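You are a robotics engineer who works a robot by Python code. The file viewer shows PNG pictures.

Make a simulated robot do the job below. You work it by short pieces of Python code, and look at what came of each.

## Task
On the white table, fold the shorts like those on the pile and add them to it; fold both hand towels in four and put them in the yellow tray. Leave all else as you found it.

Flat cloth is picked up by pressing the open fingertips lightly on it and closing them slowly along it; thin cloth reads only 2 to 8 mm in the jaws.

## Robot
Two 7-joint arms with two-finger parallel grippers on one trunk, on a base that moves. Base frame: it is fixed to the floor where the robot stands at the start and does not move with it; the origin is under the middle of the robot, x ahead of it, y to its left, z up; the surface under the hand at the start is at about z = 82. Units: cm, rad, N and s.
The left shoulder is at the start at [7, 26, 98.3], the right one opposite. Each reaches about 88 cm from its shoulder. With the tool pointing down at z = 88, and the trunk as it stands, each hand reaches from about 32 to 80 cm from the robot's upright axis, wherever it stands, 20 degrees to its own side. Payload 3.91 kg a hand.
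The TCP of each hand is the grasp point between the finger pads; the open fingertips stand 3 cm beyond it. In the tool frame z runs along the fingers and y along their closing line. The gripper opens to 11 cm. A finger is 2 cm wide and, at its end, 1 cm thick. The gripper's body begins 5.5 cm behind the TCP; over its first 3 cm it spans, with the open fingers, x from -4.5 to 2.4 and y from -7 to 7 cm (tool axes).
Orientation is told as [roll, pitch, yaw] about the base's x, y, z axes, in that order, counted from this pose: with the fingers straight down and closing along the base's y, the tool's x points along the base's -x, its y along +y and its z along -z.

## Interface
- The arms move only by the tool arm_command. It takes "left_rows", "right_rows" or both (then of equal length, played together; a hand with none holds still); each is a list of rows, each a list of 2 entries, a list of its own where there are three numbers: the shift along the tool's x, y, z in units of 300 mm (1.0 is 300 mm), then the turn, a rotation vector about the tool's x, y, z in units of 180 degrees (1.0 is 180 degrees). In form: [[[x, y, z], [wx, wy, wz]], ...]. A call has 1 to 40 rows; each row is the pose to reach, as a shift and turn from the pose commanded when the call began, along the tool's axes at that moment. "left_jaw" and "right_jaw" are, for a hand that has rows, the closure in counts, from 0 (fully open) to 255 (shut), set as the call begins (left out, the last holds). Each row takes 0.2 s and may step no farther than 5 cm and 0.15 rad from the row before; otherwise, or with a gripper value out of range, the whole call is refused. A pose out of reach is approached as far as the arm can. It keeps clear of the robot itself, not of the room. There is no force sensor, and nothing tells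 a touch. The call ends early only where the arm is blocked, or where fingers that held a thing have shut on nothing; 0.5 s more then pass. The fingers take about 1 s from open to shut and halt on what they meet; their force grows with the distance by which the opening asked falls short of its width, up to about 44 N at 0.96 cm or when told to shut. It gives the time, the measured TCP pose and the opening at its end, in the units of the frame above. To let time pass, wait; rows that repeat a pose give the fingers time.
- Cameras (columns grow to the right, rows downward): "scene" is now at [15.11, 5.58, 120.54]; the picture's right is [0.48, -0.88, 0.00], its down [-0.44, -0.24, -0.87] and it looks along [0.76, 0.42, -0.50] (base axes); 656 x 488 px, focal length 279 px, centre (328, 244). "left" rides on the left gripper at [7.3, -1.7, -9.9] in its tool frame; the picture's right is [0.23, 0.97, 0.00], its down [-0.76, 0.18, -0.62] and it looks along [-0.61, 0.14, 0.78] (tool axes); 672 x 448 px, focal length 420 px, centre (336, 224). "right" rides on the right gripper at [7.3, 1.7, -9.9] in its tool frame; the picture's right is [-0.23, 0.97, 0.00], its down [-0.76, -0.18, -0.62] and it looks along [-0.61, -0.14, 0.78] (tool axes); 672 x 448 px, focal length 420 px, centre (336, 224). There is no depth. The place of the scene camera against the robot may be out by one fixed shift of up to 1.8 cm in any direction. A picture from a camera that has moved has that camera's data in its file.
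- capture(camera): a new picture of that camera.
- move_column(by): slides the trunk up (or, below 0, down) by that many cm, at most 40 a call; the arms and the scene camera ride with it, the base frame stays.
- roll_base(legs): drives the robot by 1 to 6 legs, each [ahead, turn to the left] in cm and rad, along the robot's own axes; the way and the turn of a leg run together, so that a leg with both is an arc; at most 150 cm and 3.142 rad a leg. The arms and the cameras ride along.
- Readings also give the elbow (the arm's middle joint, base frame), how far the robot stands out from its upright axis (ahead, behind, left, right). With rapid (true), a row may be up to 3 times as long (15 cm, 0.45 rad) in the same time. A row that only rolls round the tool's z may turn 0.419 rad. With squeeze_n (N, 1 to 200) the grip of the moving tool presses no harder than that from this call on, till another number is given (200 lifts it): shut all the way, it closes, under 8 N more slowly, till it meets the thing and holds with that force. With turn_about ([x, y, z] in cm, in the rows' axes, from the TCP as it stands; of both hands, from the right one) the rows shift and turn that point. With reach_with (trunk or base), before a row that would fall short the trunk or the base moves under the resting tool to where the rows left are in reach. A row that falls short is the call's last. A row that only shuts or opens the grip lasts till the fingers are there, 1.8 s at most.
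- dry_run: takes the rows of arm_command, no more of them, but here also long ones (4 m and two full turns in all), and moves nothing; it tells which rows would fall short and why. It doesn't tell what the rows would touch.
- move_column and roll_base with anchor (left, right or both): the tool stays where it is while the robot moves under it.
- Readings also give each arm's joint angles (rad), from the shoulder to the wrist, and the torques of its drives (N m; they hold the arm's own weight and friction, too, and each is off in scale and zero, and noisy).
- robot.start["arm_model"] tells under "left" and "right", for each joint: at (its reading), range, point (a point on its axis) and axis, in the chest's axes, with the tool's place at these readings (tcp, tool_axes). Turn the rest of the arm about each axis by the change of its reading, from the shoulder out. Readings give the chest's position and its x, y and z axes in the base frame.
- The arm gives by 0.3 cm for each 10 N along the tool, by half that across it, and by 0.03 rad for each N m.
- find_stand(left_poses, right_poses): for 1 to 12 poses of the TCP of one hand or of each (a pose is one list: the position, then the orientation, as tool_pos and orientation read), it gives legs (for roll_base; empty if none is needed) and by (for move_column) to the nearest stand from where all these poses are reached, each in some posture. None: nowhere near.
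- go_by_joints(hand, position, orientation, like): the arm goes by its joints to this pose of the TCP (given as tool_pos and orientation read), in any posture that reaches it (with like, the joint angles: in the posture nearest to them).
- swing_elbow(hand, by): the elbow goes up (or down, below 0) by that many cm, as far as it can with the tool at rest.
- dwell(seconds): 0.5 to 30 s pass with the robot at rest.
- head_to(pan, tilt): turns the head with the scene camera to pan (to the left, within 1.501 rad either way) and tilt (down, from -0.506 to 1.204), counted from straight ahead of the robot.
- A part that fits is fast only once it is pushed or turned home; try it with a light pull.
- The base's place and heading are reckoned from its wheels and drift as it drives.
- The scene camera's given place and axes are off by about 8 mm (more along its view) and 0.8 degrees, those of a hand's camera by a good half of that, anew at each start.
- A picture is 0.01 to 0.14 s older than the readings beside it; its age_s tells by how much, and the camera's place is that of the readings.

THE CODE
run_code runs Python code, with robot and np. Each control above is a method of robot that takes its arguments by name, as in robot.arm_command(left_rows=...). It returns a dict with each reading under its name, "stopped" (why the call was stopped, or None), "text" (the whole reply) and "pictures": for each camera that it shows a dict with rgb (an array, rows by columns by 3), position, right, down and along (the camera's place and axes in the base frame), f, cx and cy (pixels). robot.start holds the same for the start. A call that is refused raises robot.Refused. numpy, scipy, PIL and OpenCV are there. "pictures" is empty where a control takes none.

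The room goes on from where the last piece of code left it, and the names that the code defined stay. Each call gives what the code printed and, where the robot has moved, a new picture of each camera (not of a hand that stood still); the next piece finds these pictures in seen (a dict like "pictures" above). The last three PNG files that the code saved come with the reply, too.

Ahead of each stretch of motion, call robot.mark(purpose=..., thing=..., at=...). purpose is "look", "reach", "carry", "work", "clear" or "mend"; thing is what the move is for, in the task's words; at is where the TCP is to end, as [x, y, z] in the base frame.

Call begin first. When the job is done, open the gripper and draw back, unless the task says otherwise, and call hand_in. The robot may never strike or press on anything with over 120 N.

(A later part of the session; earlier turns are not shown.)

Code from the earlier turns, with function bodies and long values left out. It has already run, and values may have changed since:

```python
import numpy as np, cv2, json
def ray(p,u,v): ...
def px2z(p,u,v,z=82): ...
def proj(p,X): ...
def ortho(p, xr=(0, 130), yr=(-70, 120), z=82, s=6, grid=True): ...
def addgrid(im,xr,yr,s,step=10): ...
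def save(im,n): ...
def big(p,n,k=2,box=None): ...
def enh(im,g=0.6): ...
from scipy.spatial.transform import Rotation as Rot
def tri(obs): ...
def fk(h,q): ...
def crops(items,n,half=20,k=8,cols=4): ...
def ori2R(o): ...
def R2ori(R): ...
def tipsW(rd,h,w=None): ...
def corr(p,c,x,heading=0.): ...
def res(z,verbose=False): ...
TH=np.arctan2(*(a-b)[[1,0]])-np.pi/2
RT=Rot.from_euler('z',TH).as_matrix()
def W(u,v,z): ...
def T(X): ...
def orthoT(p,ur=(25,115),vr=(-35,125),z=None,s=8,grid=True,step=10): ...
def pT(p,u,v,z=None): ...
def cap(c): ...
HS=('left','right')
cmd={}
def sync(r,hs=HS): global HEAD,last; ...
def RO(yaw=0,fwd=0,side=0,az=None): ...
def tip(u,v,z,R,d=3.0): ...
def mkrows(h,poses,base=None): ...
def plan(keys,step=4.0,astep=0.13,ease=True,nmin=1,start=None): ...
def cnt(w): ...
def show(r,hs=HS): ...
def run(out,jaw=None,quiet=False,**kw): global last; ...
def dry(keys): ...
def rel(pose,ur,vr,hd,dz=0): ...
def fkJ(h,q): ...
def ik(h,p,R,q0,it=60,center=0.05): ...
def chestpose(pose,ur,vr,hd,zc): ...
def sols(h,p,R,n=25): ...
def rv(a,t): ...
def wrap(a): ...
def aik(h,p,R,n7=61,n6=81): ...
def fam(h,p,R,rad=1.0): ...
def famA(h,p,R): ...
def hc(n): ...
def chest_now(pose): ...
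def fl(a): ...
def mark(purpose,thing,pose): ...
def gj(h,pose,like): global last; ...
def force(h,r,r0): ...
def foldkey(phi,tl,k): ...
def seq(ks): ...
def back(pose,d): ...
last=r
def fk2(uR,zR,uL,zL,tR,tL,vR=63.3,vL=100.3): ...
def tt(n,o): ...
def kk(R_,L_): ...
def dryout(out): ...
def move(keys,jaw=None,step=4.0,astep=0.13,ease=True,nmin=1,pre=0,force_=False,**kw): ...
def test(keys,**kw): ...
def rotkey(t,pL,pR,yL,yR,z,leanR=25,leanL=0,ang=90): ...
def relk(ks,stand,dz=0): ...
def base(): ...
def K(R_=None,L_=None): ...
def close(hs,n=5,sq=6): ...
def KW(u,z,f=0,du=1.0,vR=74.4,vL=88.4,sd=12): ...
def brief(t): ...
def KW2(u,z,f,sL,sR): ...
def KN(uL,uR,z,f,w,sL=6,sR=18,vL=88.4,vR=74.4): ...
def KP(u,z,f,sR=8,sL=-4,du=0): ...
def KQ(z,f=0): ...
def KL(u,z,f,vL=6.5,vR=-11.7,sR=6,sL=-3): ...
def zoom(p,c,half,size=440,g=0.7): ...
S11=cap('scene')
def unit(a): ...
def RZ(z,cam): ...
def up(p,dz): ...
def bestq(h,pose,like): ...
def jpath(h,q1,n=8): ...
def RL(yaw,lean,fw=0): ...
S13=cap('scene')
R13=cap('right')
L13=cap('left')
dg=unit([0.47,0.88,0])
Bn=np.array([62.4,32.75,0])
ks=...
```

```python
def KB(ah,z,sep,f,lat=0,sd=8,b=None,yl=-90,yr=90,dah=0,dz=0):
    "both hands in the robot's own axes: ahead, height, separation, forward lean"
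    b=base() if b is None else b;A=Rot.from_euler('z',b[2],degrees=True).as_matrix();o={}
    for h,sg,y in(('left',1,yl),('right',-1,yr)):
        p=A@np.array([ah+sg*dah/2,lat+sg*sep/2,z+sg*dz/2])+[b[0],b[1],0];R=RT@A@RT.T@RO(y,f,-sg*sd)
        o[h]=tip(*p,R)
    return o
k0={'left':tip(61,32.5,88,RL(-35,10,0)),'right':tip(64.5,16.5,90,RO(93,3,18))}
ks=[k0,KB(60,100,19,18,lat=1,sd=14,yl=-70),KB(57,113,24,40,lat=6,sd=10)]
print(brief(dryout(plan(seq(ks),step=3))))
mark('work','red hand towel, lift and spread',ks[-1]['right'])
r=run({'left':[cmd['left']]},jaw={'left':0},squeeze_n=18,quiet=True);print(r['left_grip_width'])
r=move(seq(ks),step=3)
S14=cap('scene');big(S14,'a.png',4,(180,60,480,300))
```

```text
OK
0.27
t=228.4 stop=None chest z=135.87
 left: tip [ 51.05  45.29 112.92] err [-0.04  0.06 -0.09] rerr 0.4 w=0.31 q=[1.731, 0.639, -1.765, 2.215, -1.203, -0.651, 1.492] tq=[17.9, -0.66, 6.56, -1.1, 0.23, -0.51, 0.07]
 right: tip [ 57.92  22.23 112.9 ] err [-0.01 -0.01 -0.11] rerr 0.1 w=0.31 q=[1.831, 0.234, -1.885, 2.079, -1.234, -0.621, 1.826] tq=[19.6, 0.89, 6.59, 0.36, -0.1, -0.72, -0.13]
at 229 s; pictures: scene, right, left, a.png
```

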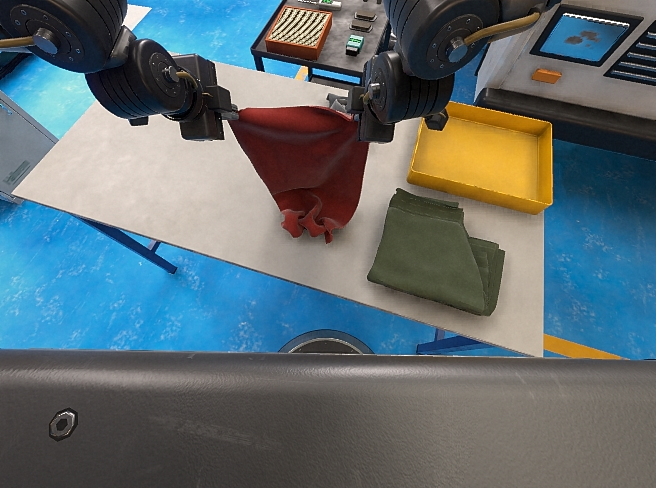

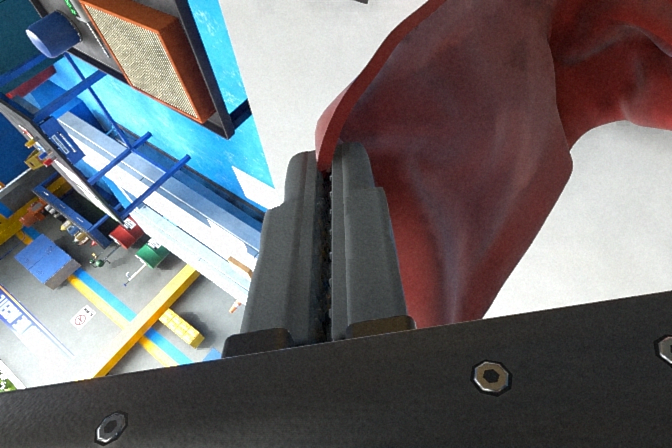

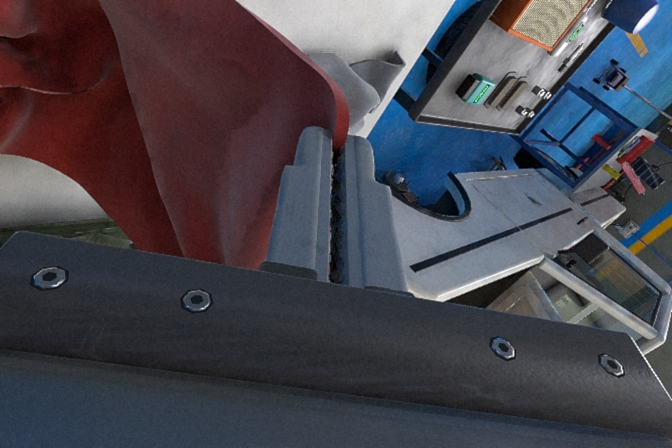

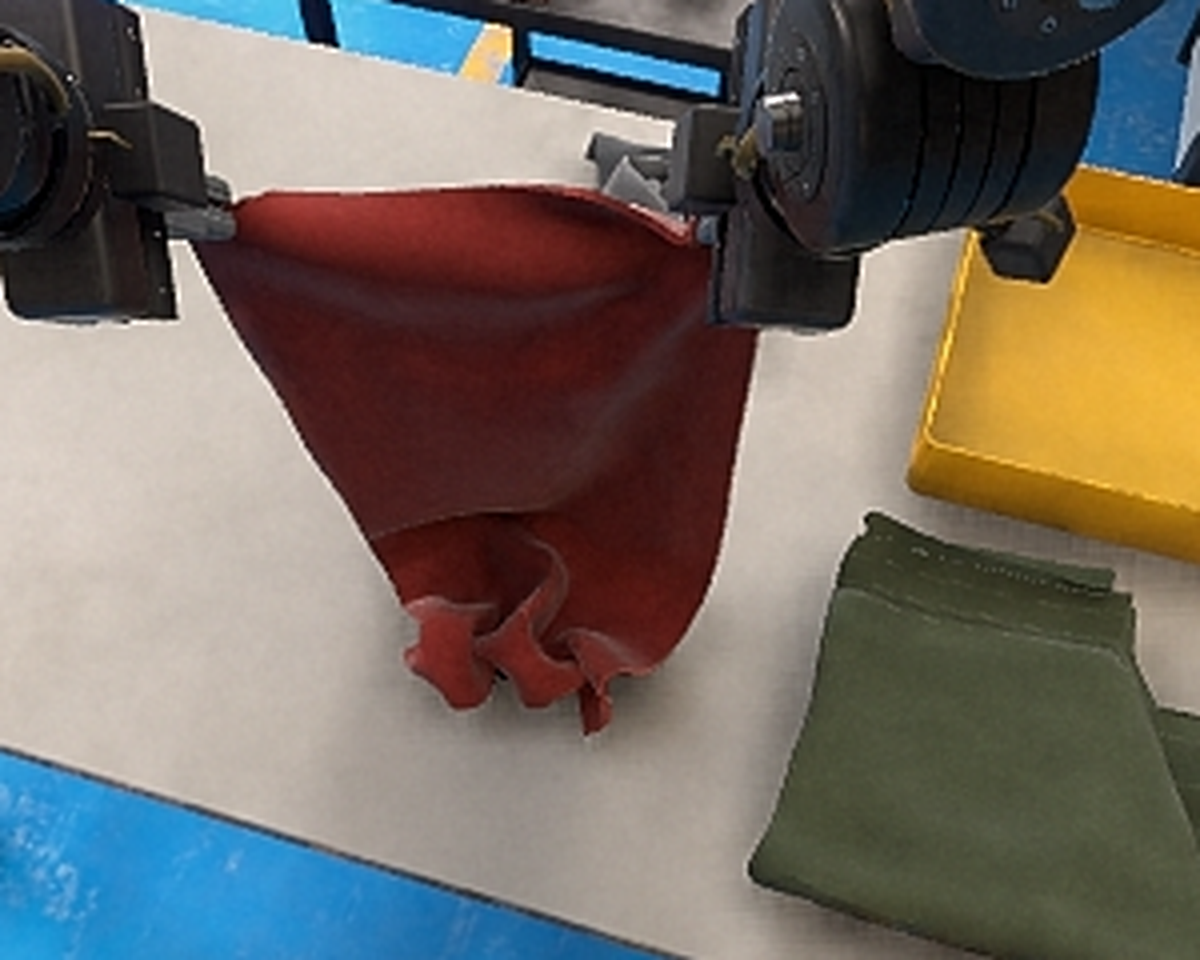

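```python
r=robot.move_column(by=7);sync(r)
ks=[KB(62,128,25,58,lat=8,sd=10),KB(68,138,26,72,lat=8,sd=10)]
print(brief(dryout(plan(seq(ks),step=3))))
r=move(seq(ks),step=3)
S14=cap('scene');R14=cap('right');L14=cap('left');big(S14,'a.png',4,(180,0,480,260))
```

```text
OK
t=234.1 stop=None chest z=142.75
 left: tip [ 60.76  51.25 138.18] err [-0.01 -0.01  0.17] rerr 0.4 w=0.27 q=[1.799, 0.757, -1.604, 2.082, -0.941, -0.937, 1.028] tq=[18.0, 1.14, 6.99, -2.94, 0.59, -1.08, 0.03]
 right: tip [ 68.07  26.44 138.11] err [-0.12  0.1   0.12] rerr 0.2 w=0.27 q=[2.087, 0.173, -1.977, 1.911, -1.133, -0.89, 1.728] tq=[19.75, 3.84, 5.1, -2.1, -0.63, -1.06, -0.15]
at 236 s; pictures: scene, right, left, a.png
```

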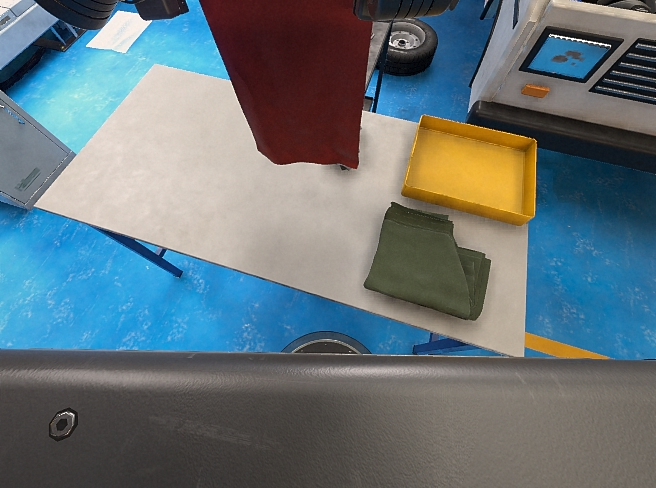

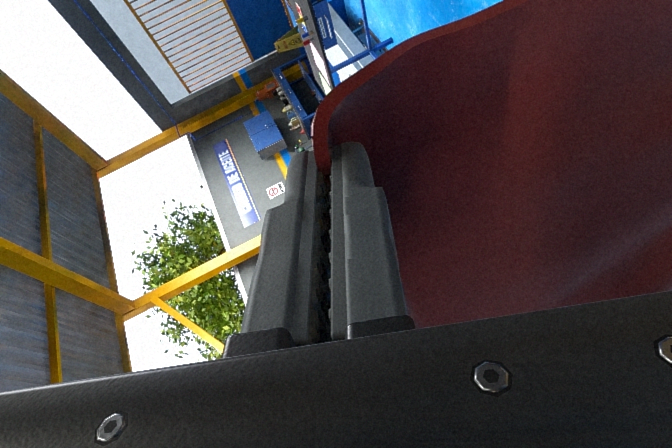

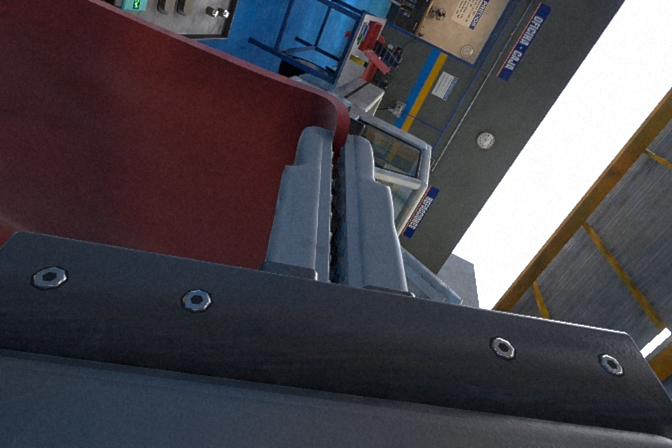

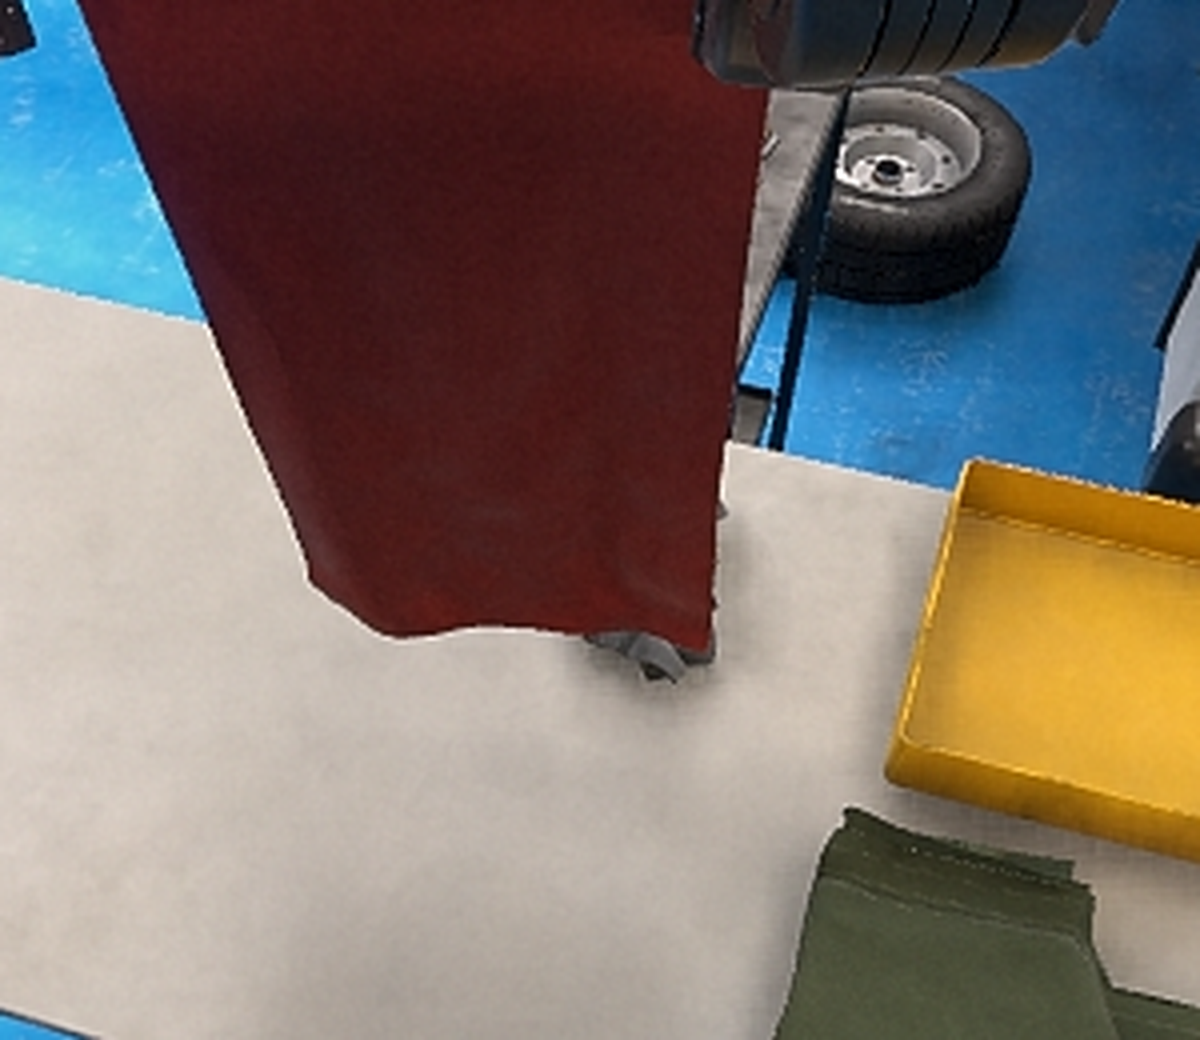

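```python
def toB(X,b=None):
    b=base() if b is None else b;return Rot.from_euler('z',-b[2],degrees=True).apply(np.asarray(X,float)-[b[0],b[1],0])
def hitB(p,u,v,ah):
    o=toB(T(p['position']));d=Rot.from_euler('z',-base()[2],degrees=True).apply(T(ray(p,u,v)));return o+d*(ah-o[0])/d[0]
for ah in(66,68,70):
    print(ah,[hitB(S14,*uv,ah).round(1).tolist() for uv in((257.5,145),(279,159),(305,157),(357,163),(200,0),(371.5,24))])
# where the other things are in robot axes
print('gray tip',toB(pT(S11,345,171,83)),toB(pT(S11,358,165,83)),'pile',toB([36,11,0]),toB([62,11,0]))
```

```text
66 [[66.0, 18.5, 101.5], [66.0, 13.7, 96.2], [66.0, 6.4, 97.2], [66.0, -8.2, 95.1], [66.0, 20.5, 133.1], [66.0, -7.2, 130.1]]
68 [[68.0, 19.3, 99.3], [68.0, 14.3, 93.8], [68.0, 6.7, 94.9], [68.0, -8.5, 92.7], [68.0, 21.3, 132.1], [68.0, -7.4, 129.0]]
70 [[70.0, 20.0, 97.2], [70.0, 14.8, 91.5], [70.0, 6.9, 92.6], [70.0, -8.8, 90.3], [70.0, 22.1, 131.2], [70.0, -7.7, 127.9]]
gray tip [72.74234248 -5.57080877 83.        ] [75.32111298 -9.95855798 83.        ] pile [ 32.7663147  -10.49850564   0.        ] [ 57.68270164 -17.92640319   0.        ]
at 236 s; pictures: none, as the robot has not moved
```

```python
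LAT=10.5;SEP=26.3
ks=[KB(70,133,SEP,68,lat=LAT,sd=10),KB(66,128,SEP,60,lat=LAT,sd=10),KB(57,122.5,SEP,45,lat=LAT,sd=10),KB(48,113,SEP,32,lat=LAT,sd=10),KB(43,105,SEP,22,lat=LAT,sd=10)]
k2=[KB(52,100,SEP,12,lat=LAT,sd=10),KB(60,92,SEP,5,lat=LAT,sd=10),KB(64.5,84.5,SEP,0,lat=LAT,sd=10)]
print(len(plan(seq(ks),step=3)['left']),brief(dryout(plan(seq(ks+k2),step=3))))
mark('work','red hand towel, first fold',k2[-1]['right'])
r=move(seq(ks),step=3)
def orthoB(p,ar=(30,85),lr=(-20,40),z=82.3,s=12,step=5):
    b=base();A=Rot.from_euler('z',b[2],degrees=True).as_matrix()
    V,U=np.meshgrid(np.arange(lr[1],lr[0],-1/s),np.arange(ar[1],ar[0],-1/s));Wd=(np.stack([U,V,np.full_like(U,z)],-1)@A.T+[b[0],b[1],0])@RT.T
    uv,a=proj(p,Wd);uv[a<=0]=-10;uv-=0.5
    return addgrid(cv2.remap(np.ascontiguousarray(p['rgb']),uv[...,0].astype(np.float32),uv[...,1].astype(np.float32),cv2.INTER_CUBIC),ar,lr,s,step)
S14=cap('scene');R14=cap('right');L14=cap('left');save(orthoB(S14),'a.png')
```

```text
16 right : row 25, 26 (row 25: joint 3 at its end ; short by 1.3 cm and 0.017 rad
t=241.4 stop=None chest z=142.82
 left: tip [ 36.16  46.52 105.04] err [ 0.09 -0.13  0.03] rerr 0.5 w=0.27 q=[1.436, 0.827, -1.881, 2.361, -1.075, -0.721, 1.372] tq=[14.48, 3.18, 4.74, 1.35, -0.06, -0.49, 0.07]
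 right: tip [ 43.54  21.52 105.05] err [-0.04  0.06  0.04] rerr 0.4 w=0.27 q=[1.634, 0.012, -2.089, 2.15, -1.133, -0.648, 2.086] tq=[17.49, 2.05, 5.06, 2.95, -0.52, -0.11, -0.18]
at 242 s; pictures: scene, right, left, a.png
```

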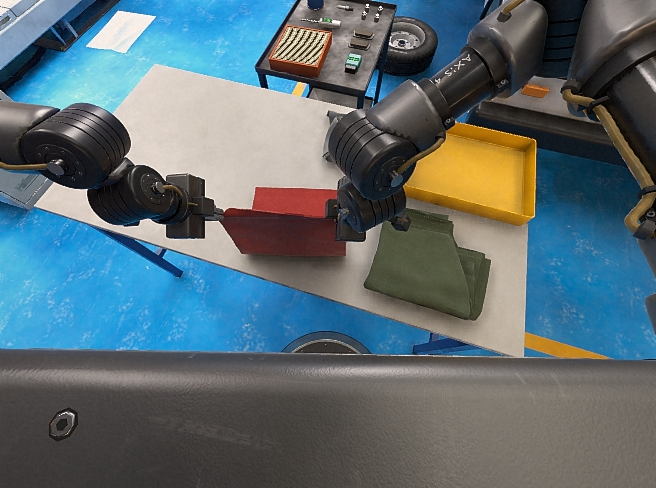

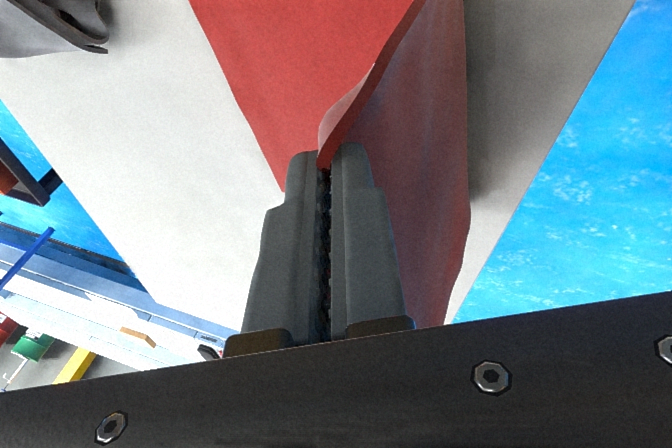

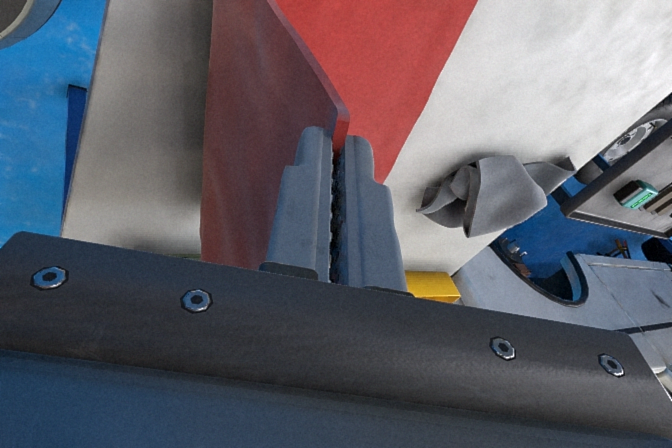

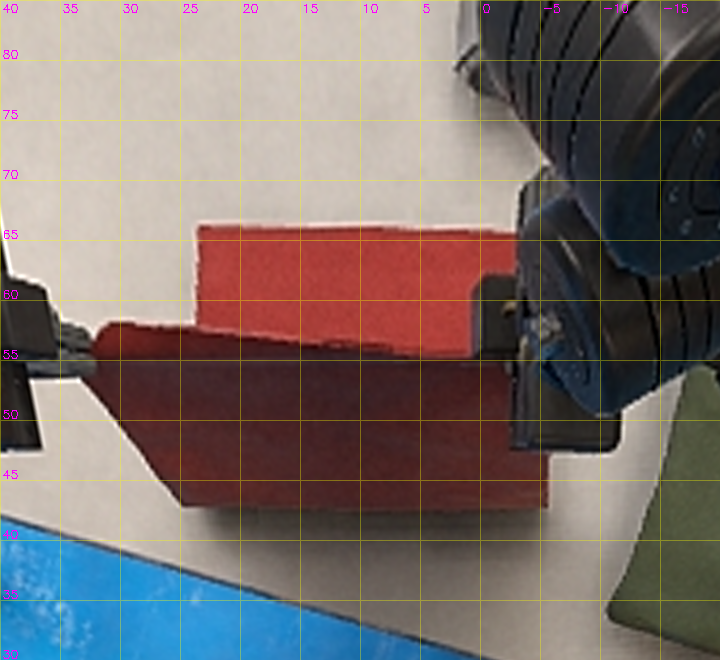

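```python
import inspect
print(base())
p=cap('scene'); save(big(p['rgb'],2) if False else p['rgb'],'s.png') if False else None
```

```text
[ 1.6 11.7 16.6]
at 242 s; pictures: none, as the robot has not moved
```

```python
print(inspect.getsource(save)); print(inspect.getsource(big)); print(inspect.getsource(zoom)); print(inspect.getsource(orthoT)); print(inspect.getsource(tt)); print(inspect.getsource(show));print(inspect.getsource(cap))
p=cap('scene')
save(big(p['rgb']),'s.png')
save(orthoB(p,(30,85),(-20,40)),'o.png')
for h in HS: print(h, toB(T(cmd[h][0]+cmd[h][1][:,2]*3)).round(1))
print(SEP,LAT)
print(last['text'])
```

```text
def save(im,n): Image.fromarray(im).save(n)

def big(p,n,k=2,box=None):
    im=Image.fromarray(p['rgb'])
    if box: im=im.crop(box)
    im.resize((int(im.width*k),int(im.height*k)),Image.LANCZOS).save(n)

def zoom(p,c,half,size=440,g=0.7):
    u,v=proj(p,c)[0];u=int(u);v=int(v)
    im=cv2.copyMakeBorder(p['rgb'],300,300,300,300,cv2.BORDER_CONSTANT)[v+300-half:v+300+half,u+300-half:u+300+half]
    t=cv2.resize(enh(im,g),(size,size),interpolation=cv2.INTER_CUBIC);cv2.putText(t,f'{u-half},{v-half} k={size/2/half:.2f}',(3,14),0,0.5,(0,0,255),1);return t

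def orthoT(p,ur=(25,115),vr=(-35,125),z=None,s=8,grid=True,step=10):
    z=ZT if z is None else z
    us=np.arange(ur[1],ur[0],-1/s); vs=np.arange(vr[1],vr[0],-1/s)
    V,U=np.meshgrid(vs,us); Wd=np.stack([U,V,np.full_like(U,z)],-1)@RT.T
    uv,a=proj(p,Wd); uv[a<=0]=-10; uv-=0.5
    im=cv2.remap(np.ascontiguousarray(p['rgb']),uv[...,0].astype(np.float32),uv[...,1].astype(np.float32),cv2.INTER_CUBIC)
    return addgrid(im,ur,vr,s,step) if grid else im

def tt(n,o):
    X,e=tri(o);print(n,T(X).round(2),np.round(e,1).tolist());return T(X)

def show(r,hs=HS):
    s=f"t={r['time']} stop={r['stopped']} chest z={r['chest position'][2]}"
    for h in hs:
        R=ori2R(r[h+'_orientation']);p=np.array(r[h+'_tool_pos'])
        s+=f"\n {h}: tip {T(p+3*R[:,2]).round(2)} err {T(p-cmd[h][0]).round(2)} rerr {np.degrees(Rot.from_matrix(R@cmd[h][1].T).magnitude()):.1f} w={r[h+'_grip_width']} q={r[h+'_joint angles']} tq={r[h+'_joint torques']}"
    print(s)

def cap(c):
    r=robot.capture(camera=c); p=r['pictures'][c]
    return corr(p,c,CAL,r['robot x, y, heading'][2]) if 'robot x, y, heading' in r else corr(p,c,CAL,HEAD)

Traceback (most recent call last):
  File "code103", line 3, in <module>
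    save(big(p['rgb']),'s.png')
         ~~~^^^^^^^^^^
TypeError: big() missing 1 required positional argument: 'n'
at 242 s; pictures: none, as the robot has not moved
```

```python
p=cap('scene')
big(p,'s.png')
save(orthoB(p,(30,85),(-20,40)),'o.png')
for h in HS: print(h, toB(T(cmd[h][0]+cmd[h][1][:,2]*3)).round(1))
print(SEP,LAT)
print(last['text'])
pl=cap('left');pr=cap('right')
save(np.hstack([pl['rgb'],pr['rgb']]),'h.png')
```

```text
left [ 43.   23.6 105. ]
right [ 43.   -2.7 105. ]
26.3 10.5
time: 241.4
left_tool_pos: [43.43, 38.9, 107.77]
left_orientation: [0.394, -0.174, -1.51]
left_grip_width: 0.27
left_joint angles: [1.436, 0.827, -1.881, 2.361, -1.075, -0.721, 1.372]
left_joint torques: [14.48, 3.18, 4.74, 1.35, -0.06, -0.49, 0.07]
left_elbow: [33.6, 66.0, 138.1]
right_tool_pos: [45.84, 11.91, 107.78]
right_orientation: [-0.394, -0.171, 1.697]
right_grip_width: 0.27
right_joint angles: [1.634, 0.012, -2.089, 2.15, -1.133, -0.648, 2.086]
right_joint torques: [17.49, 2.05, 5.06, 2.95, -0.52, -0.11, -0.18]
right_elbow: [51.1, -8.3, 143.7]
left joints allow a turn about the tool's z of: [4.363, -1.571]
right joints allow a turn about the tool's z of: [0.873, -5.061]
trunk travel left (down, up): [-93.8, 0.2]
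robot x, y, heading: [3.91, 11.18, 0.091]
stands out: [52.0, 28.0, 59.0, 33.0]
chest position: [4.17, 11.21, 142.82]
chest axes: [[0.9957, 0.0929, -0.0001], [-0.0929, 0.9957, -0.0001], [0.0, 0.0001, 1.0]]
head pan, tilt: [0.002, 1.148]
at 242 s; pictures: s.png, o.png, h.png
```

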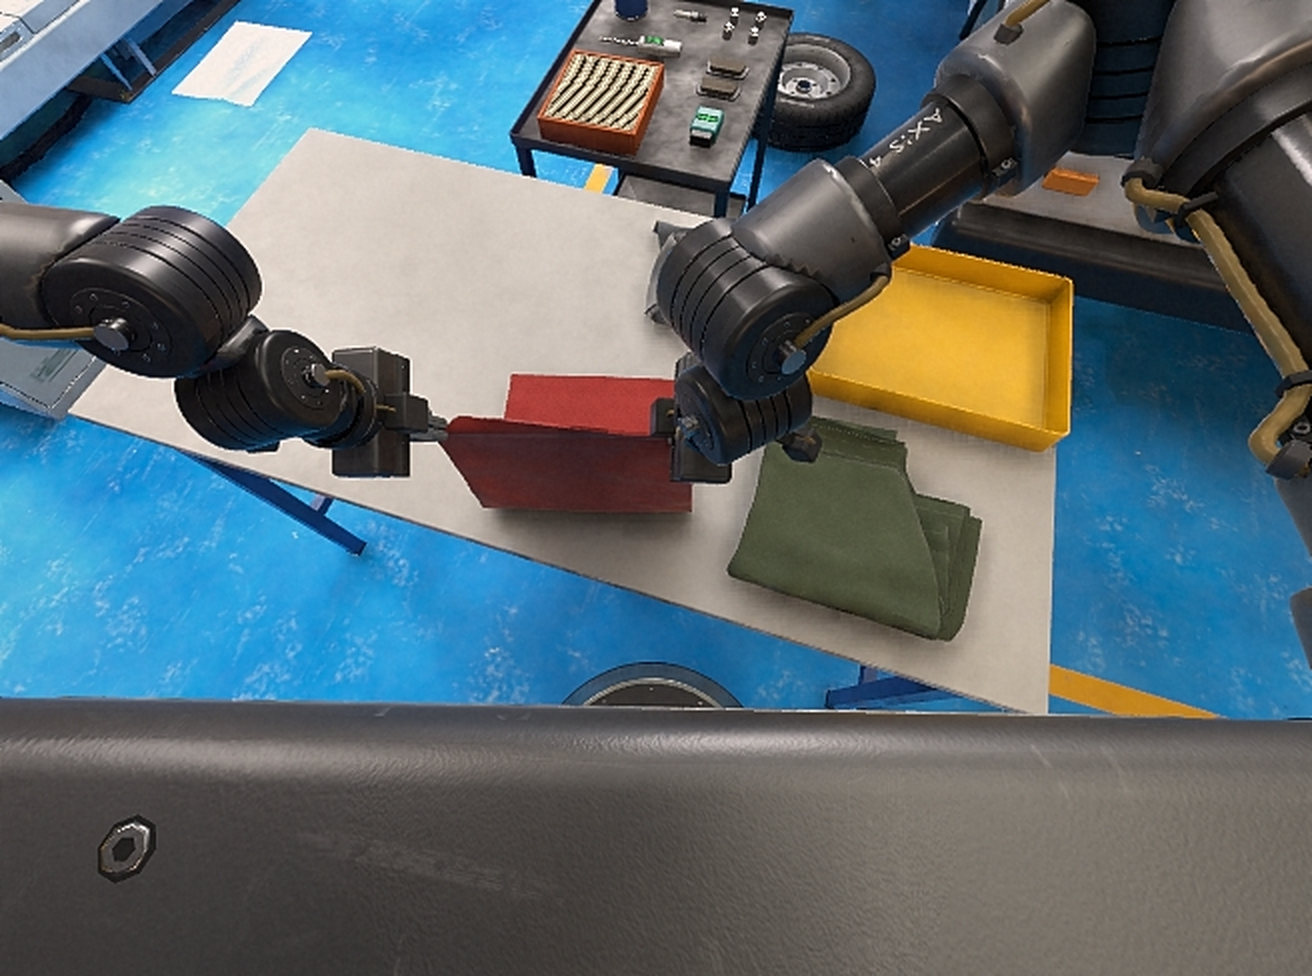

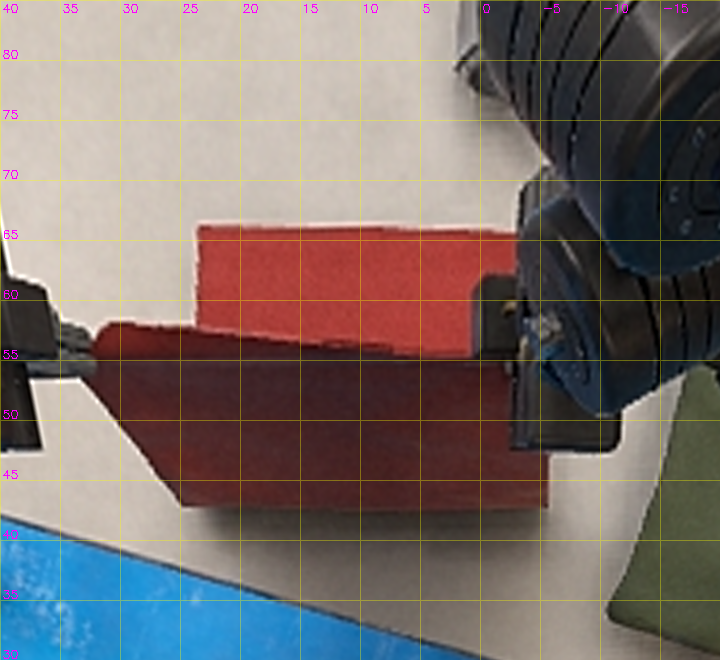

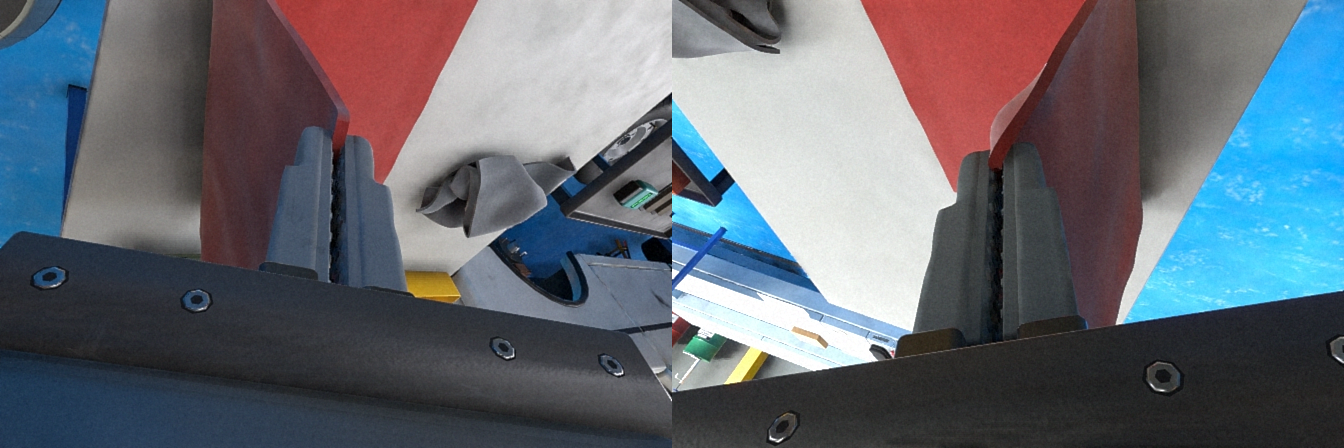

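```python
for dz in (6,9,12):
  for f in (0,-10,-20):
    ks=[KB(55,100.5,SEP,10,lat=9.8,sd=9),KB(55,100.5,SEP,10,lat=9.8,sd=9),KB(60,90+dz,SEP,f/2,lat=9.4,sd=8),KB(63.5,84+dz,SEP,f,lat=9.2,sd=6),KB(68,83.5+dz,SEP,f,lat=9.2,sd=6)]
    print(dz,f,dryout(plan(seq(ks)))[:260].replace('\n',' '))
```

```text
6 0 left hand would fall short: row 11 (row 11: joint 3 at its end (1 is at the shoulder); short by 0.8 cm and 0.0 rad; another posture of the arm reaches the last pose; with reach_with the robot looks for a place from which the rows are in reach) right hand would
6 -10 left hand would fall short: row 10, 11, 12 (row 10: joint 3 at its end (1 is at the shoulder); short by 0.8 cm and 0.017 rad; the last pose is in reach with the trunk moved by -10.0 cm; with reach_with the robot looks for a place from which the rows are in rea
6 -20 left hand would fall short: row 10, 11, 12, 13 (row 10: joint 3 at its end (1 is at the shoulder); short by 1.2 cm and 0.035 rad; the last pose is in reach with the trunk moved by -25.0 cm; with reach_with the robot looks for a place from which the rows are in
9 0 right hand would fall short: row 10, 11 (row 10: joint 3 at its end (1 is at the shoulder); short by 1.3 cm and 0.0 rad; the last pose is in reach with the trunk moved by -5.0 cm; with reach_with the robot looks for a place from which the rows are in reach)
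9 -10 left hand would fall short: row 11, 12 (row 11: joint 3 at its end (1 is at the shoulder); short by 2.7 cm and 0.0 rad; the last pose is in reach with the trunk moved by -5.0 cm; with reach_with the robot looks for a place from which the rows are in reach) rig
9 -20 left hand would fall short: row 10, 11, 12, 13 (row 10: joint 3 at its end (1 is at the shoulder); short by 0.5 cm and 0.017 rad; the last pose is in reach with the trunk moved by -20.0 cm; with reach_with the robot looks for a place from which the rows are in
12 0 right hand would fall short: row 11 (row 11: joint 3 at its end (1 is at the shoulder); short by 1.9 cm and 0.0 rad; another posture of the arm reaches the last pose; with reach_with the robot looks for a place from which the rows are in reach)
12 -10 left hand would fall short: row 11, 12 (row 11: joint 3 at its end (1 is at the shoulder); short by 1.7 cm and 0.0 rad; the last pose is in reach with the trunk moved by -5.0 cm; with reach_with the robot looks for a place from which the rows are in reach) rig
12 -20 left hand would fall short: row 11, 12, 13 (row 11: joint 3 at its end (1 is at the shoulder); short by 2.8 cm and 0.07 rad; the last pose is in reach with the trunk moved by -15.0 cm; with reach_with the robot looks for a place from which the rows are in reac
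at 242 s; pictures: scene
```

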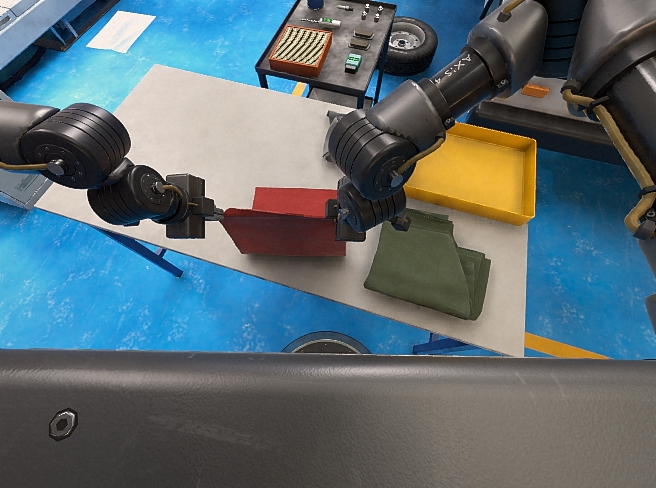

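```python
B0=base().copy()
def KH(h,ah,lat,z,yaw,fwd=0,side=0,b=None):
    b=base() if b is None else b;A=Rot.from_euler('z',b[2],degrees=True).as_matrix()
    p=A@np.array([ah,lat,z])+[b[0],b[1],0];R=RT@A@RT.T@RO(yaw,fwd,side)
    return tip(*p,R)
def K2(L,R,b=None): return {'left':KH('left',*L,b=b),'right':KH('right',*R,b=b)}
def trial(da,dz,fl_,fr_,near=45,far=63):
    o=lambda a:a-da
    ks=[KB(o(60),92+dz,SEP,5,lat=9.4,sd=8),KB(o(63.5),84+dz,SEP,0,lat=9.2,sd=6),KB(o(68),83.5+dz,SEP,0,lat=9.2,sd=6),
        K2((o(66),20,89+dz,-110,0,-5),(o(60),-3,89+dz,65,8,5)),
        K2((o(far+1),14,89+dz,-150,fl_,-3),(o(near+3),3,89+dz,25,fr_,3)),
        K2((o(far),9,86+dz,-180,fl_,0),(o(near),9,86+dz,0,fr_,0)),
        K2((o(far),9,82.5+dz,-180,fl_,0),(o(near),9,82.5+dz,0,fr_,0))]
    out=plan(seq(ks));print(da,dz,fl_,fr_,len(out['left']),brief(dryout(out))[:300])
for da,dz in((0,18),(0,24),(5,10),(9,5),(9,10),(9,15)):
    for fl_,fr_ in((0,12),(0,25),(-8,15)):
        trial(da,dz,fl_,fr_)
```

```text
0 18 0 12 25 right : row 21, 22, 23, 24, 25 (row 21: joint 5, 7 at its end ; short by 1.4 cm and 0.07 rad
0 18 0 25 25 right : row 19, 20, 21, 22, 23, 24, 25 (row 19: joint 5, 7 at its end ; short by 0.4 cm and 0.017 rad
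0 18 -8 15 25 right : row 21, 22, 23, 24, 25 (row 21: joint 5, 7 at its end ; short by 2.1 cm and 0.105 rad
0 24 0 12 30 right : row 25, 26, 27, 28, 29, 30 (row 25: joint 5, 7 at its end ; short by 1.8 cm and 0.087 rad
0 24 0 25 30 right : row 23, 24, 25, 26, 27, 28, 29, 30 (row 23: joint 5, 7 at its end ; short by 0.9 cm and 0.052 rad
0 24 -8 15 30 right : row 24, 25, 26, 27, 28, 29, 30 (row 24: joint 5, 7 at its end ; short by 0.7 cm and 0.035 rad
5 10 0 12 22 right : row 18, 19, 20, 21, 22 (row 18: joint 5, 7 at its end ; short by 1.6 cm and 0.087 rad
5 10 0 25 22 right : row 17, 18, 19, 20, 21, 22 (row 17: joint 5, 7 at its end ; short by 1.9 cm and 0.122 rad
5 10 -8 15 22 right : row 18, 19, 20, 21, 22 (row 18: joint 5, 7 at its end ; short by 2.3 cm and 0.122 rad
9 5 0 12 22 right : row 18, 19, 20, 21, 22 (row 18: joint 5, 7 at its end ; short by 2.0 cm and 0.105 rad
9 5 0 25 22 right : row 16, 17, 18, 19, 20, 21, 22 (row 16: joint 5, 7 at its end ; short by 0.6 cm and 0.035 rad
9 5 -8 15 22 right : row 17, 18, 19, 20, 21, 22 (row 17: joint 5, 7 at its end ; short by 0.5 cm and 0.035 rad
9 10 0 12 21 right : row 16, 17, 18, 19, 20, 21 (row 16: joint 5, 7 at its end ; short by 1.6 cm and 0.105 rad
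9 10 0 25 21 right : row 15, 16, 17, 18, 19, 20, 21 (row 15: joint 5, 7 at its end ; short by 1.9 cm and 0.122 rad
9 10 -8 15 21 right : row 15, 16, 17, 18, 19, 20, 21 (row 15: joint 5, 7 at its end ; short by 0.4 cm and 0.017 rad
9 15 0 12 21 right : row 15, 16, 17, 18, 19, 20, 21 (row 15: joint 5, 7 at its end ; short by 1.1 cm and 0.07 rad
9 15 0 25 21 right : row 14, 15, 16, 17, 18, 19, 20, 21 (row 14: joint 5, 7 at its end ; short by 0.9 cm and 0.035 rad
9 15 -8 15 21 right : row 15, 16, 17, 18, 19, 20, 21 (row 15: joint 5, 7 at its end ; short by 1.6 cm and 0.087 rad
at 242 s; pictures: scene
```

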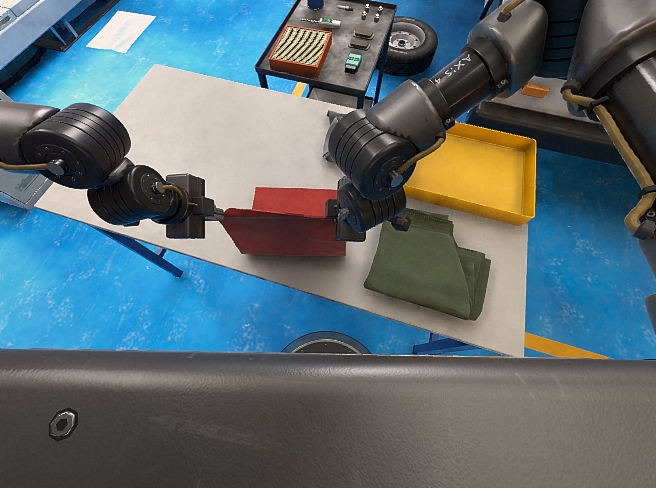

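```python
def trial2(da,dz,mode,ff,fn,near=45,far=63):
    o=lambda a:a-da
    ks=[KB(o(60),92+dz,SEP,5,lat=9.4,sd=8),KB(o(63.5),84+dz,SEP,0,lat=9.2,sd=6),KB(o(68),83.5+dz,SEP,0,lat=9.2,sd=6)]
    if mode=='RF':
        ks+=[K2((o(60),21,89+dz,-70,8,-5),(o(66),-2,89+dz,110,0,5)),
        K2((o(near+3),15,89+dz,-25,fn,-3),(o(far+1),4,89+dz,155,ff,3)),
        K2((o(near),9,86+dz,0,fn,0),(o(far),9,86+dz,180,ff,0)),
        K2((o(near),9,82.5+dz,0,fn,0),(o(far),9,82.5+dz,180,ff,0))]
    else:
        ks+=[K2((o(66),20,89+dz,-110,0,-5),(o(58),-4,89+dz,115,8,5)),
        K2((o(far+1),14,89+dz,-150,ff,-3),(o(near+2),2,89+dz,155,fn,3)),
        K2((o(far),9,86+dz,-180,ff,0),(o(near),9,86+dz,180,fn,0)),
        K2((o(far),9,82.5+dz,-180,ff,0),(o(near),9,82.5+dz,180,fn,0))]
    out=plan(seq(ks));print(mode,da,dz,ff,fn,len(out['left']),brief(dryout(out))[:300])
for mode in('RF','LF'):
  for da,dz in((0,18),(5,10),(9,5),(9,12)):
    for ff,fn in((0,5),(0,15),(0,25)):
        trial2(da,dz,mode,ff,fn)
```

```text
RF 0 18 0 5 24 left : row 22, 23, 24 (row 22: joint 5, 7 at its end ; short by 2.1 cm and 0.122 rad | right : row 20, 21, 22, 23, 24 (row 20: joint 2, 3 at its end ; short by 0.7 cm and 0.052 rad; no clear posture reaches the last pose from here; it does with the base 10.0 cm ahead and 0.0 to the left; it does wit
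RF 0 18 0 15 24 left : row 21, 22, 23, 24 (row 21: joint 5, 7 at its end ; short by 2.4 cm and 0.105 rad | right : row 20, 21, 22, 23, 24 (row 20: joint 2, 3 at its end ; short by 0.8 cm and 0.052 rad; no clear posture reaches the last pose from here; it does with the base 10.0 cm ahead and 0.0 to the left; it does
RF 0 18 0 25 24 left : row 20, 21, 22, 23, 24 (row 20: joint 5, 7 at its end ; short by 1.7 cm and 0.087 rad | right : row 20, 21, 22, 23, 24 (row 20: joint 2, 3 at its end ; short by 0.7 cm and 0.052 rad; no clear posture reaches the last pose from here; it does with the base 10.0 cm ahead and 0.0 to the left; it 
RF 5 10 0 5 21 left : row 19, 20, 21 (row 19: joint 5, 7 at its end ; short by 2.4 cm and 0.14 rad | right : row 18, 19, 20, 21 (row 18: joint 2 at its end ; short by 0.4 cm and 0.017 rad
RF 5 10 0 15 21 left : row 18, 19, 20, 21 (row 18: joint 5, 7 at its end ; short by 2.3 cm and 0.105 rad | right : row 18, 19, 20, 21 (row 18: joint 2 at its end ; short by 0.4 cm and 0.017 rad
RF 5 10 0 25 22 left : row 18, 19, 20, 21, 22 (row 18: joint 5, 7 at its end ; short by 2.0 cm and 0.105 rad | right : row 19, 20, 21, 22 (row 19: joint 2 at its end ; short by 0.7 cm and 0.035 rad
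RF 9 5 0 5 21 left : row 19, 20, 21 (row 19: joint 5, 7 at its end ; short by 2.3 cm and 0.122 rad | right : row 19, 20, 21 (row 19: joint 2 at its end ; short by 0.9 cm and 0.052 rad
RF 9 5 0 15 21 left : row 18, 19, 20, 21 (row 18: joint 5, 7 at its end ; short by 2.5 cm and 0.122 rad | right : row 19, 20, 21 (row 19: joint 2 at its end ; short by 0.9 cm and 0.052 rad
RF 9 5 0 25 21 left : row 17, 18, 19, 20, 21 (row 17: joint 5, 7 at its end ; short by 1.7 cm and 0.087 rad | right : row 19, 20, 21 (row 19: joint 2 at its end ; short by 0.9 cm and 0.052 rad
RF 9 12 0 5 20 left : row 16, 17, 18, 19, 20 (row 16: joint 5, 7 at its end ; short by 0.4 cm and 0.017 rad | right : row 20 (row 20: joint 2 at its end ; short by 1.2 cm and 0.0 rad
RF 9 12 0 15 20 left : row 16, 17, 18, 19, 20 (row 16: joint 5, 7 at its end ; short by 2.2 cm and 0.122 rad | right : row 20 (row 20: joint 2 at its end ; short by 1.2 cm and 0.0 rad
RF 9 12 0 25 21 left : row 16, 17, 18, 19, 20, 21 (row 16: joint 5, 7 at its end ; short by 1.9 cm and 0.122 rad | right : row 21 (row 21: joint 2 at its end ; short by 1.2 cm and 0.0 rad
LF 0 18 0 5 25 OK
LF 0 18 0 15 25 OK
LF 0 18 0 25 25 OK
LF 5 10 0 5 22 OK
LF 5 10 0 15 22 OK
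LF 5 10 0 25 23 OK
LF 9 5 0 5 22 OK
LF 9 5 0 15 22 OK
LF 9 5 0 25 22 right : row 20, 21, 22 (row 20: the arm would meet the robot's body; short by 1.6 cm and 0.087 rad
LF 9 12 0 5 21 OK
LF 9 12 0 15 21 OK
LF 9 12 0 25 22 right : row 19, 20, 21, 22 (row 19: joint 2, 5 at its end ; short by 1.3 cm and 0.052 rad
at 242 s; pictures: scene
```

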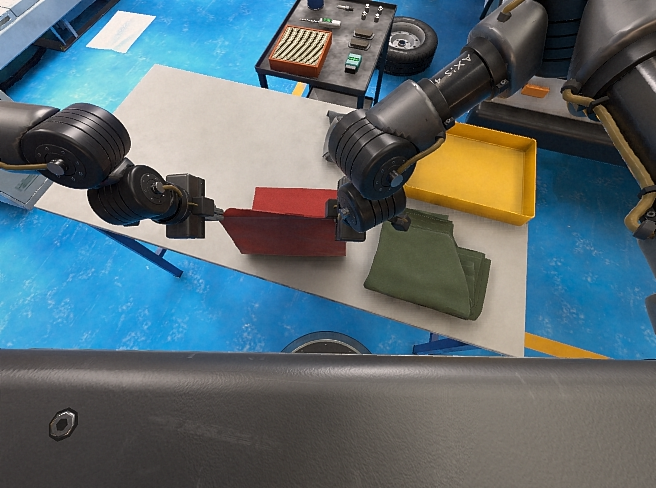

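```python
p=cap('scene')
save(orthoT(p,(55,110),(-40,20),z=90,s=12,step=5),'o.png')
def reach(h,pose,stand,cz):
    "postures for a pose from a virtual stand (u,v,heading) and chest height"
    th=TH+np.radians(stand[2]);A=Rot.from_euler('z',-th).as_matrix();c=W(stand[0],stand[1],cz)
    Q,m,el=aik(h,A@(pose[0]-c),A@pose[1])
    return (len(Q),round(m.max(),2)) if len(Q) else (0,0)
for st in((11.2,14.6,-10),(11.2,14.6,-16),(11.3,6.5,-10)):
  for cz in(125,115):
    print(st,cz,[[reach(h,tip(u,v,z,RO(-90,f,sd)),st,cz) for h,v,sd in(('left',2,-8),('right',-16,-8))] for u,z,f in((91,104,40),(91,96,38),(83,84.5,28),(80,84.5,12))])
```

```text
(11.2, 14.6, -10) 125 [[(66, np.float64(0.3)), (72, np.float64(0.5))], [(62, np.float64(0.29)), (75, np.float64(0.49))], [(63, np.float64(0.32)), (69, np.float64(0.51))], [(37, np.float64(0.21)), (84, np.float64(0.43))]]
(11.2, 14.6, -10) 115 [[(74, np.float64(0.25)), (87, np.float64(0.47))], [(69, np.float64(0.27)), (80, np.float64(0.47))], [(73, np.float64(0.33)), (80, np.float64(0.51))], [(69, np.float64(0.2)), (103, np.float64(0.35))]]
(11.2, 14.6, -16) 125 [[(76, np.float64(0.44)), (59, np.float64(0.35))], [(70, np.float64(0.48)), (30, np.float64(0.3))], [(68, np.float64(0.48)), (63, np.float64(0.4))], [(81, np.float64(0.39)), (24, np.float64(0.29))]]
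(11.2, 14.6, -16) 115 [[(85, np.float64(0.4)), (46, np.float64(0.31))], [(79, np.float64(0.42)), (48, np.float64(0.32))], [(81, np.float64(0.46)), (70, np.float64(0.41))], [(58, np.float64(0.42)), (42, np.float64(0.3))]]
(11.3, 6.5, -10) 125 [[(74, np.float64(0.5)), (65, np.float64(0.38))], [(68, np.float64(0.52)), (60, np.float64(0.38))], [(68, np.float64(0.53)), (63, np.float64(0.42))], [(84, np.float64(0.45)), (49, np.float64(0.31))]]
(11.3, 6.5, -10) 115 [[(84, np.float64(0.46)), (70, np.float64(0.33))], [(78, np.float64(0.48)), (66, np.float64(0.35))], [(81, np.float64(0.51)), (74, np.float64(0.44))], [(49, np.float64(0.47)), (72, np.float64(0.27))]]
at 242 s; pictures: o.png
```

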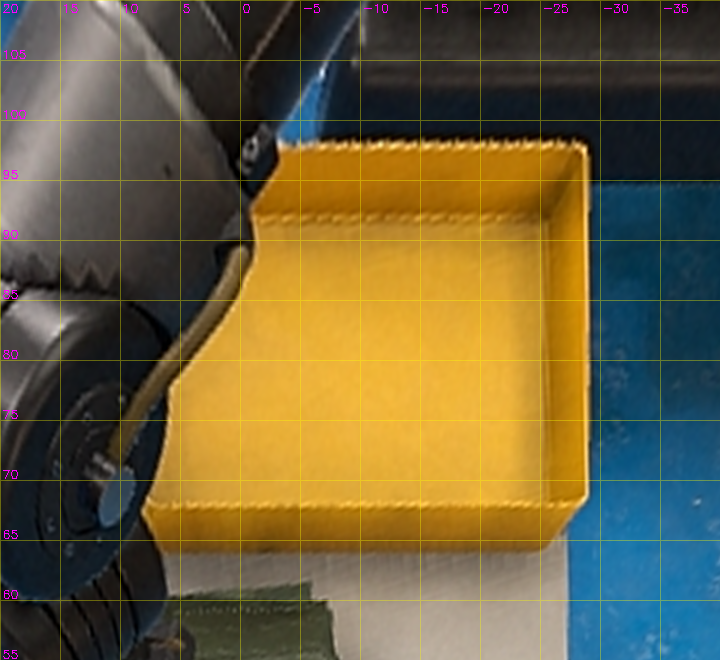

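```python
def pair(c,lat,z,ang,sep,fn,f=0,b=None):
    "left = far hand at ang 0; pair turned CCW by ang; fn = near hand's lean toward the far hand; f = common forward lean (robot axes)"
    b=base() if b is None else b;A=Rot.from_euler('z',b[2],degrees=True).as_matrix();Zr=Rot.from_euler('z',ang,degrees=True).as_matrix();F=Rot.from_euler('y',-f,degrees=True).as_matrix();o={}
    for h,sg,fw in(('left',1,fn[0]),('right',-1,fn[1])):
        p=A@(np.array([c,lat,z])+Zr@[sg*sep/2,0,0])+[b[0],b[1],0]
        o[h]=tip(*p,RT@A@F@Zr@RT.T@RO(180,fw,0))
    return o
def trial3(da,dz,fn):
    o=lambda a:a-da
    ks=[KB(o(60),92+dz,SEP,5,lat=9.4,sd=8),KB(o(63.5),84+dz,SEP,-5,lat=9.2,sd=6),KB(o(68),83.5+dz,SEP,0,lat=9.2,sd=6),
        K2((o(66),20,89+dz,-110,0,-5),(o(58),-4,89+dz,115,8,5)),
        K2((o(64),14,89+dz,-150,fn[0],-3),(o(47),2,89+dz,155,fn[1],3)),
        pair(o(54),9,86+dz,0,18,fn),pair(o(54),9,82.5+dz,0,18,fn),pair(o(55),9,90+dz,0,18,fn),pair(o(59),8,97+dz,15,18,fn,5),pair(o(62),5,103+dz,50,18,fn,12),pair(o(68),0,106+dz,90,18,fn,25)]
    out=plan(seq(ks));print(da,dz,fn,len(out['left']),brief(dryout(out))[:300])
for da,dz in((10,5),(10,8),(10,12)):
    for fn in((0,8),(-5,5),(-5,10)): trial3(da,dz,fn)
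```

```text
10 5 (0, 8) 36 right : row 36 (row 36: joint 5, 7 at its end ; short by 0.2 cm and 1.396 rad
10 5 (-5, 5) 36 right : row 36 (row 36: joint 5, 7 at its end ; short by 0.2 cm and 1.449 rad
10 5 (-5, 10) 36 right : row 36 (row 36: joint 5, 7 at its end ; short by 0.2 cm and 1.361 rad
10 8 (0, 8) 36 right : row 36 (row 36: joint 5, 7 at its end ; short by 0.2 cm and 1.466 rad
10 8 (-5, 5) 35 right : row 35 (row 35: joint 5, 7 at its end ; short by 0.2 cm and 1.501 rad
10 8 (-5, 10) 36 right : row 36 (row 36: joint 5, 7 at its end ; short by 0.2 cm and 1.431 rad
10 12 (0, 8) 36 right : row 36 (row 36: joint 5, 7 at its end ; short by 0.2 cm and 1.536 rad
10 12 (-5, 5) 35 right : row 35 (row 35: joint 5, 7 at its end ; short by 0.2 cm and 1.588 rad
10 12 (-5, 10) 36 right : row 36 (row 36: joint 5, 7 at its end ; short by 0.1 cm and 1.484 rad
at 242 s; pictures: scene
```

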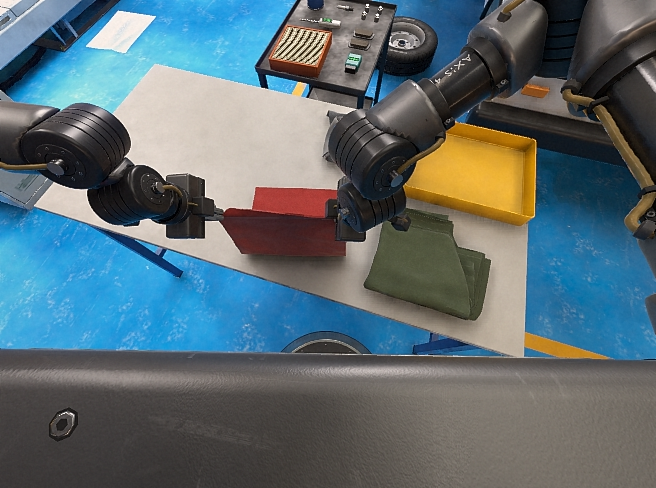

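```python
B0=base().copy()
mark('work','red hand towel',KB(63.5,84,SEP,0,lat=9.2)['right'])
r=robot.move_column(by=-6);sync(r);print(r['stopped'])
r=robot.roll_base(legs=[[10,0]]);sync(r);print(r['stopped']);show(r);print(base(),r['stands out'])
p=cap('scene');big(p,'s.png')
save(orthoB(p,(20,75),(-20,40)),'o.png')
pl=cap('left');pr=cap('right')
save(np.hstack([orthoB(pl,(25,65),(-15,35),s=12),orthoB(pr,(25,65),(-15,35),s=12)]),'h.png')
```

```text
None
None
t=245.5 stop=None chest z=137.01
 left: tip [45.36 49.26 99.17] err [0. 0. 0.] rerr 0.0 w=0.27 q=[1.436, 0.826, -1.89, 2.36, -1.068, -0.724, 1.37] tq=[14.69, 2.96, 4.48, 1.69, -0.18, -0.5, 0.16]
 right: tip [52.77 24.25 99.18] err [0. 0. 0.] rerr 0.0 w=0.27 q=[1.635, 0.01, -2.096, 2.149, -1.124, -0.649, 2.084] tq=[17.65, 1.21, 4.2, 2.81, -0.68, -0.29, -0.09]
[11.2 14.8 16.7] [52.0, 28.0, 59.0, 33.0]
at 246 s; pictures: scene, right, left, s.png, o.png, h.png
```

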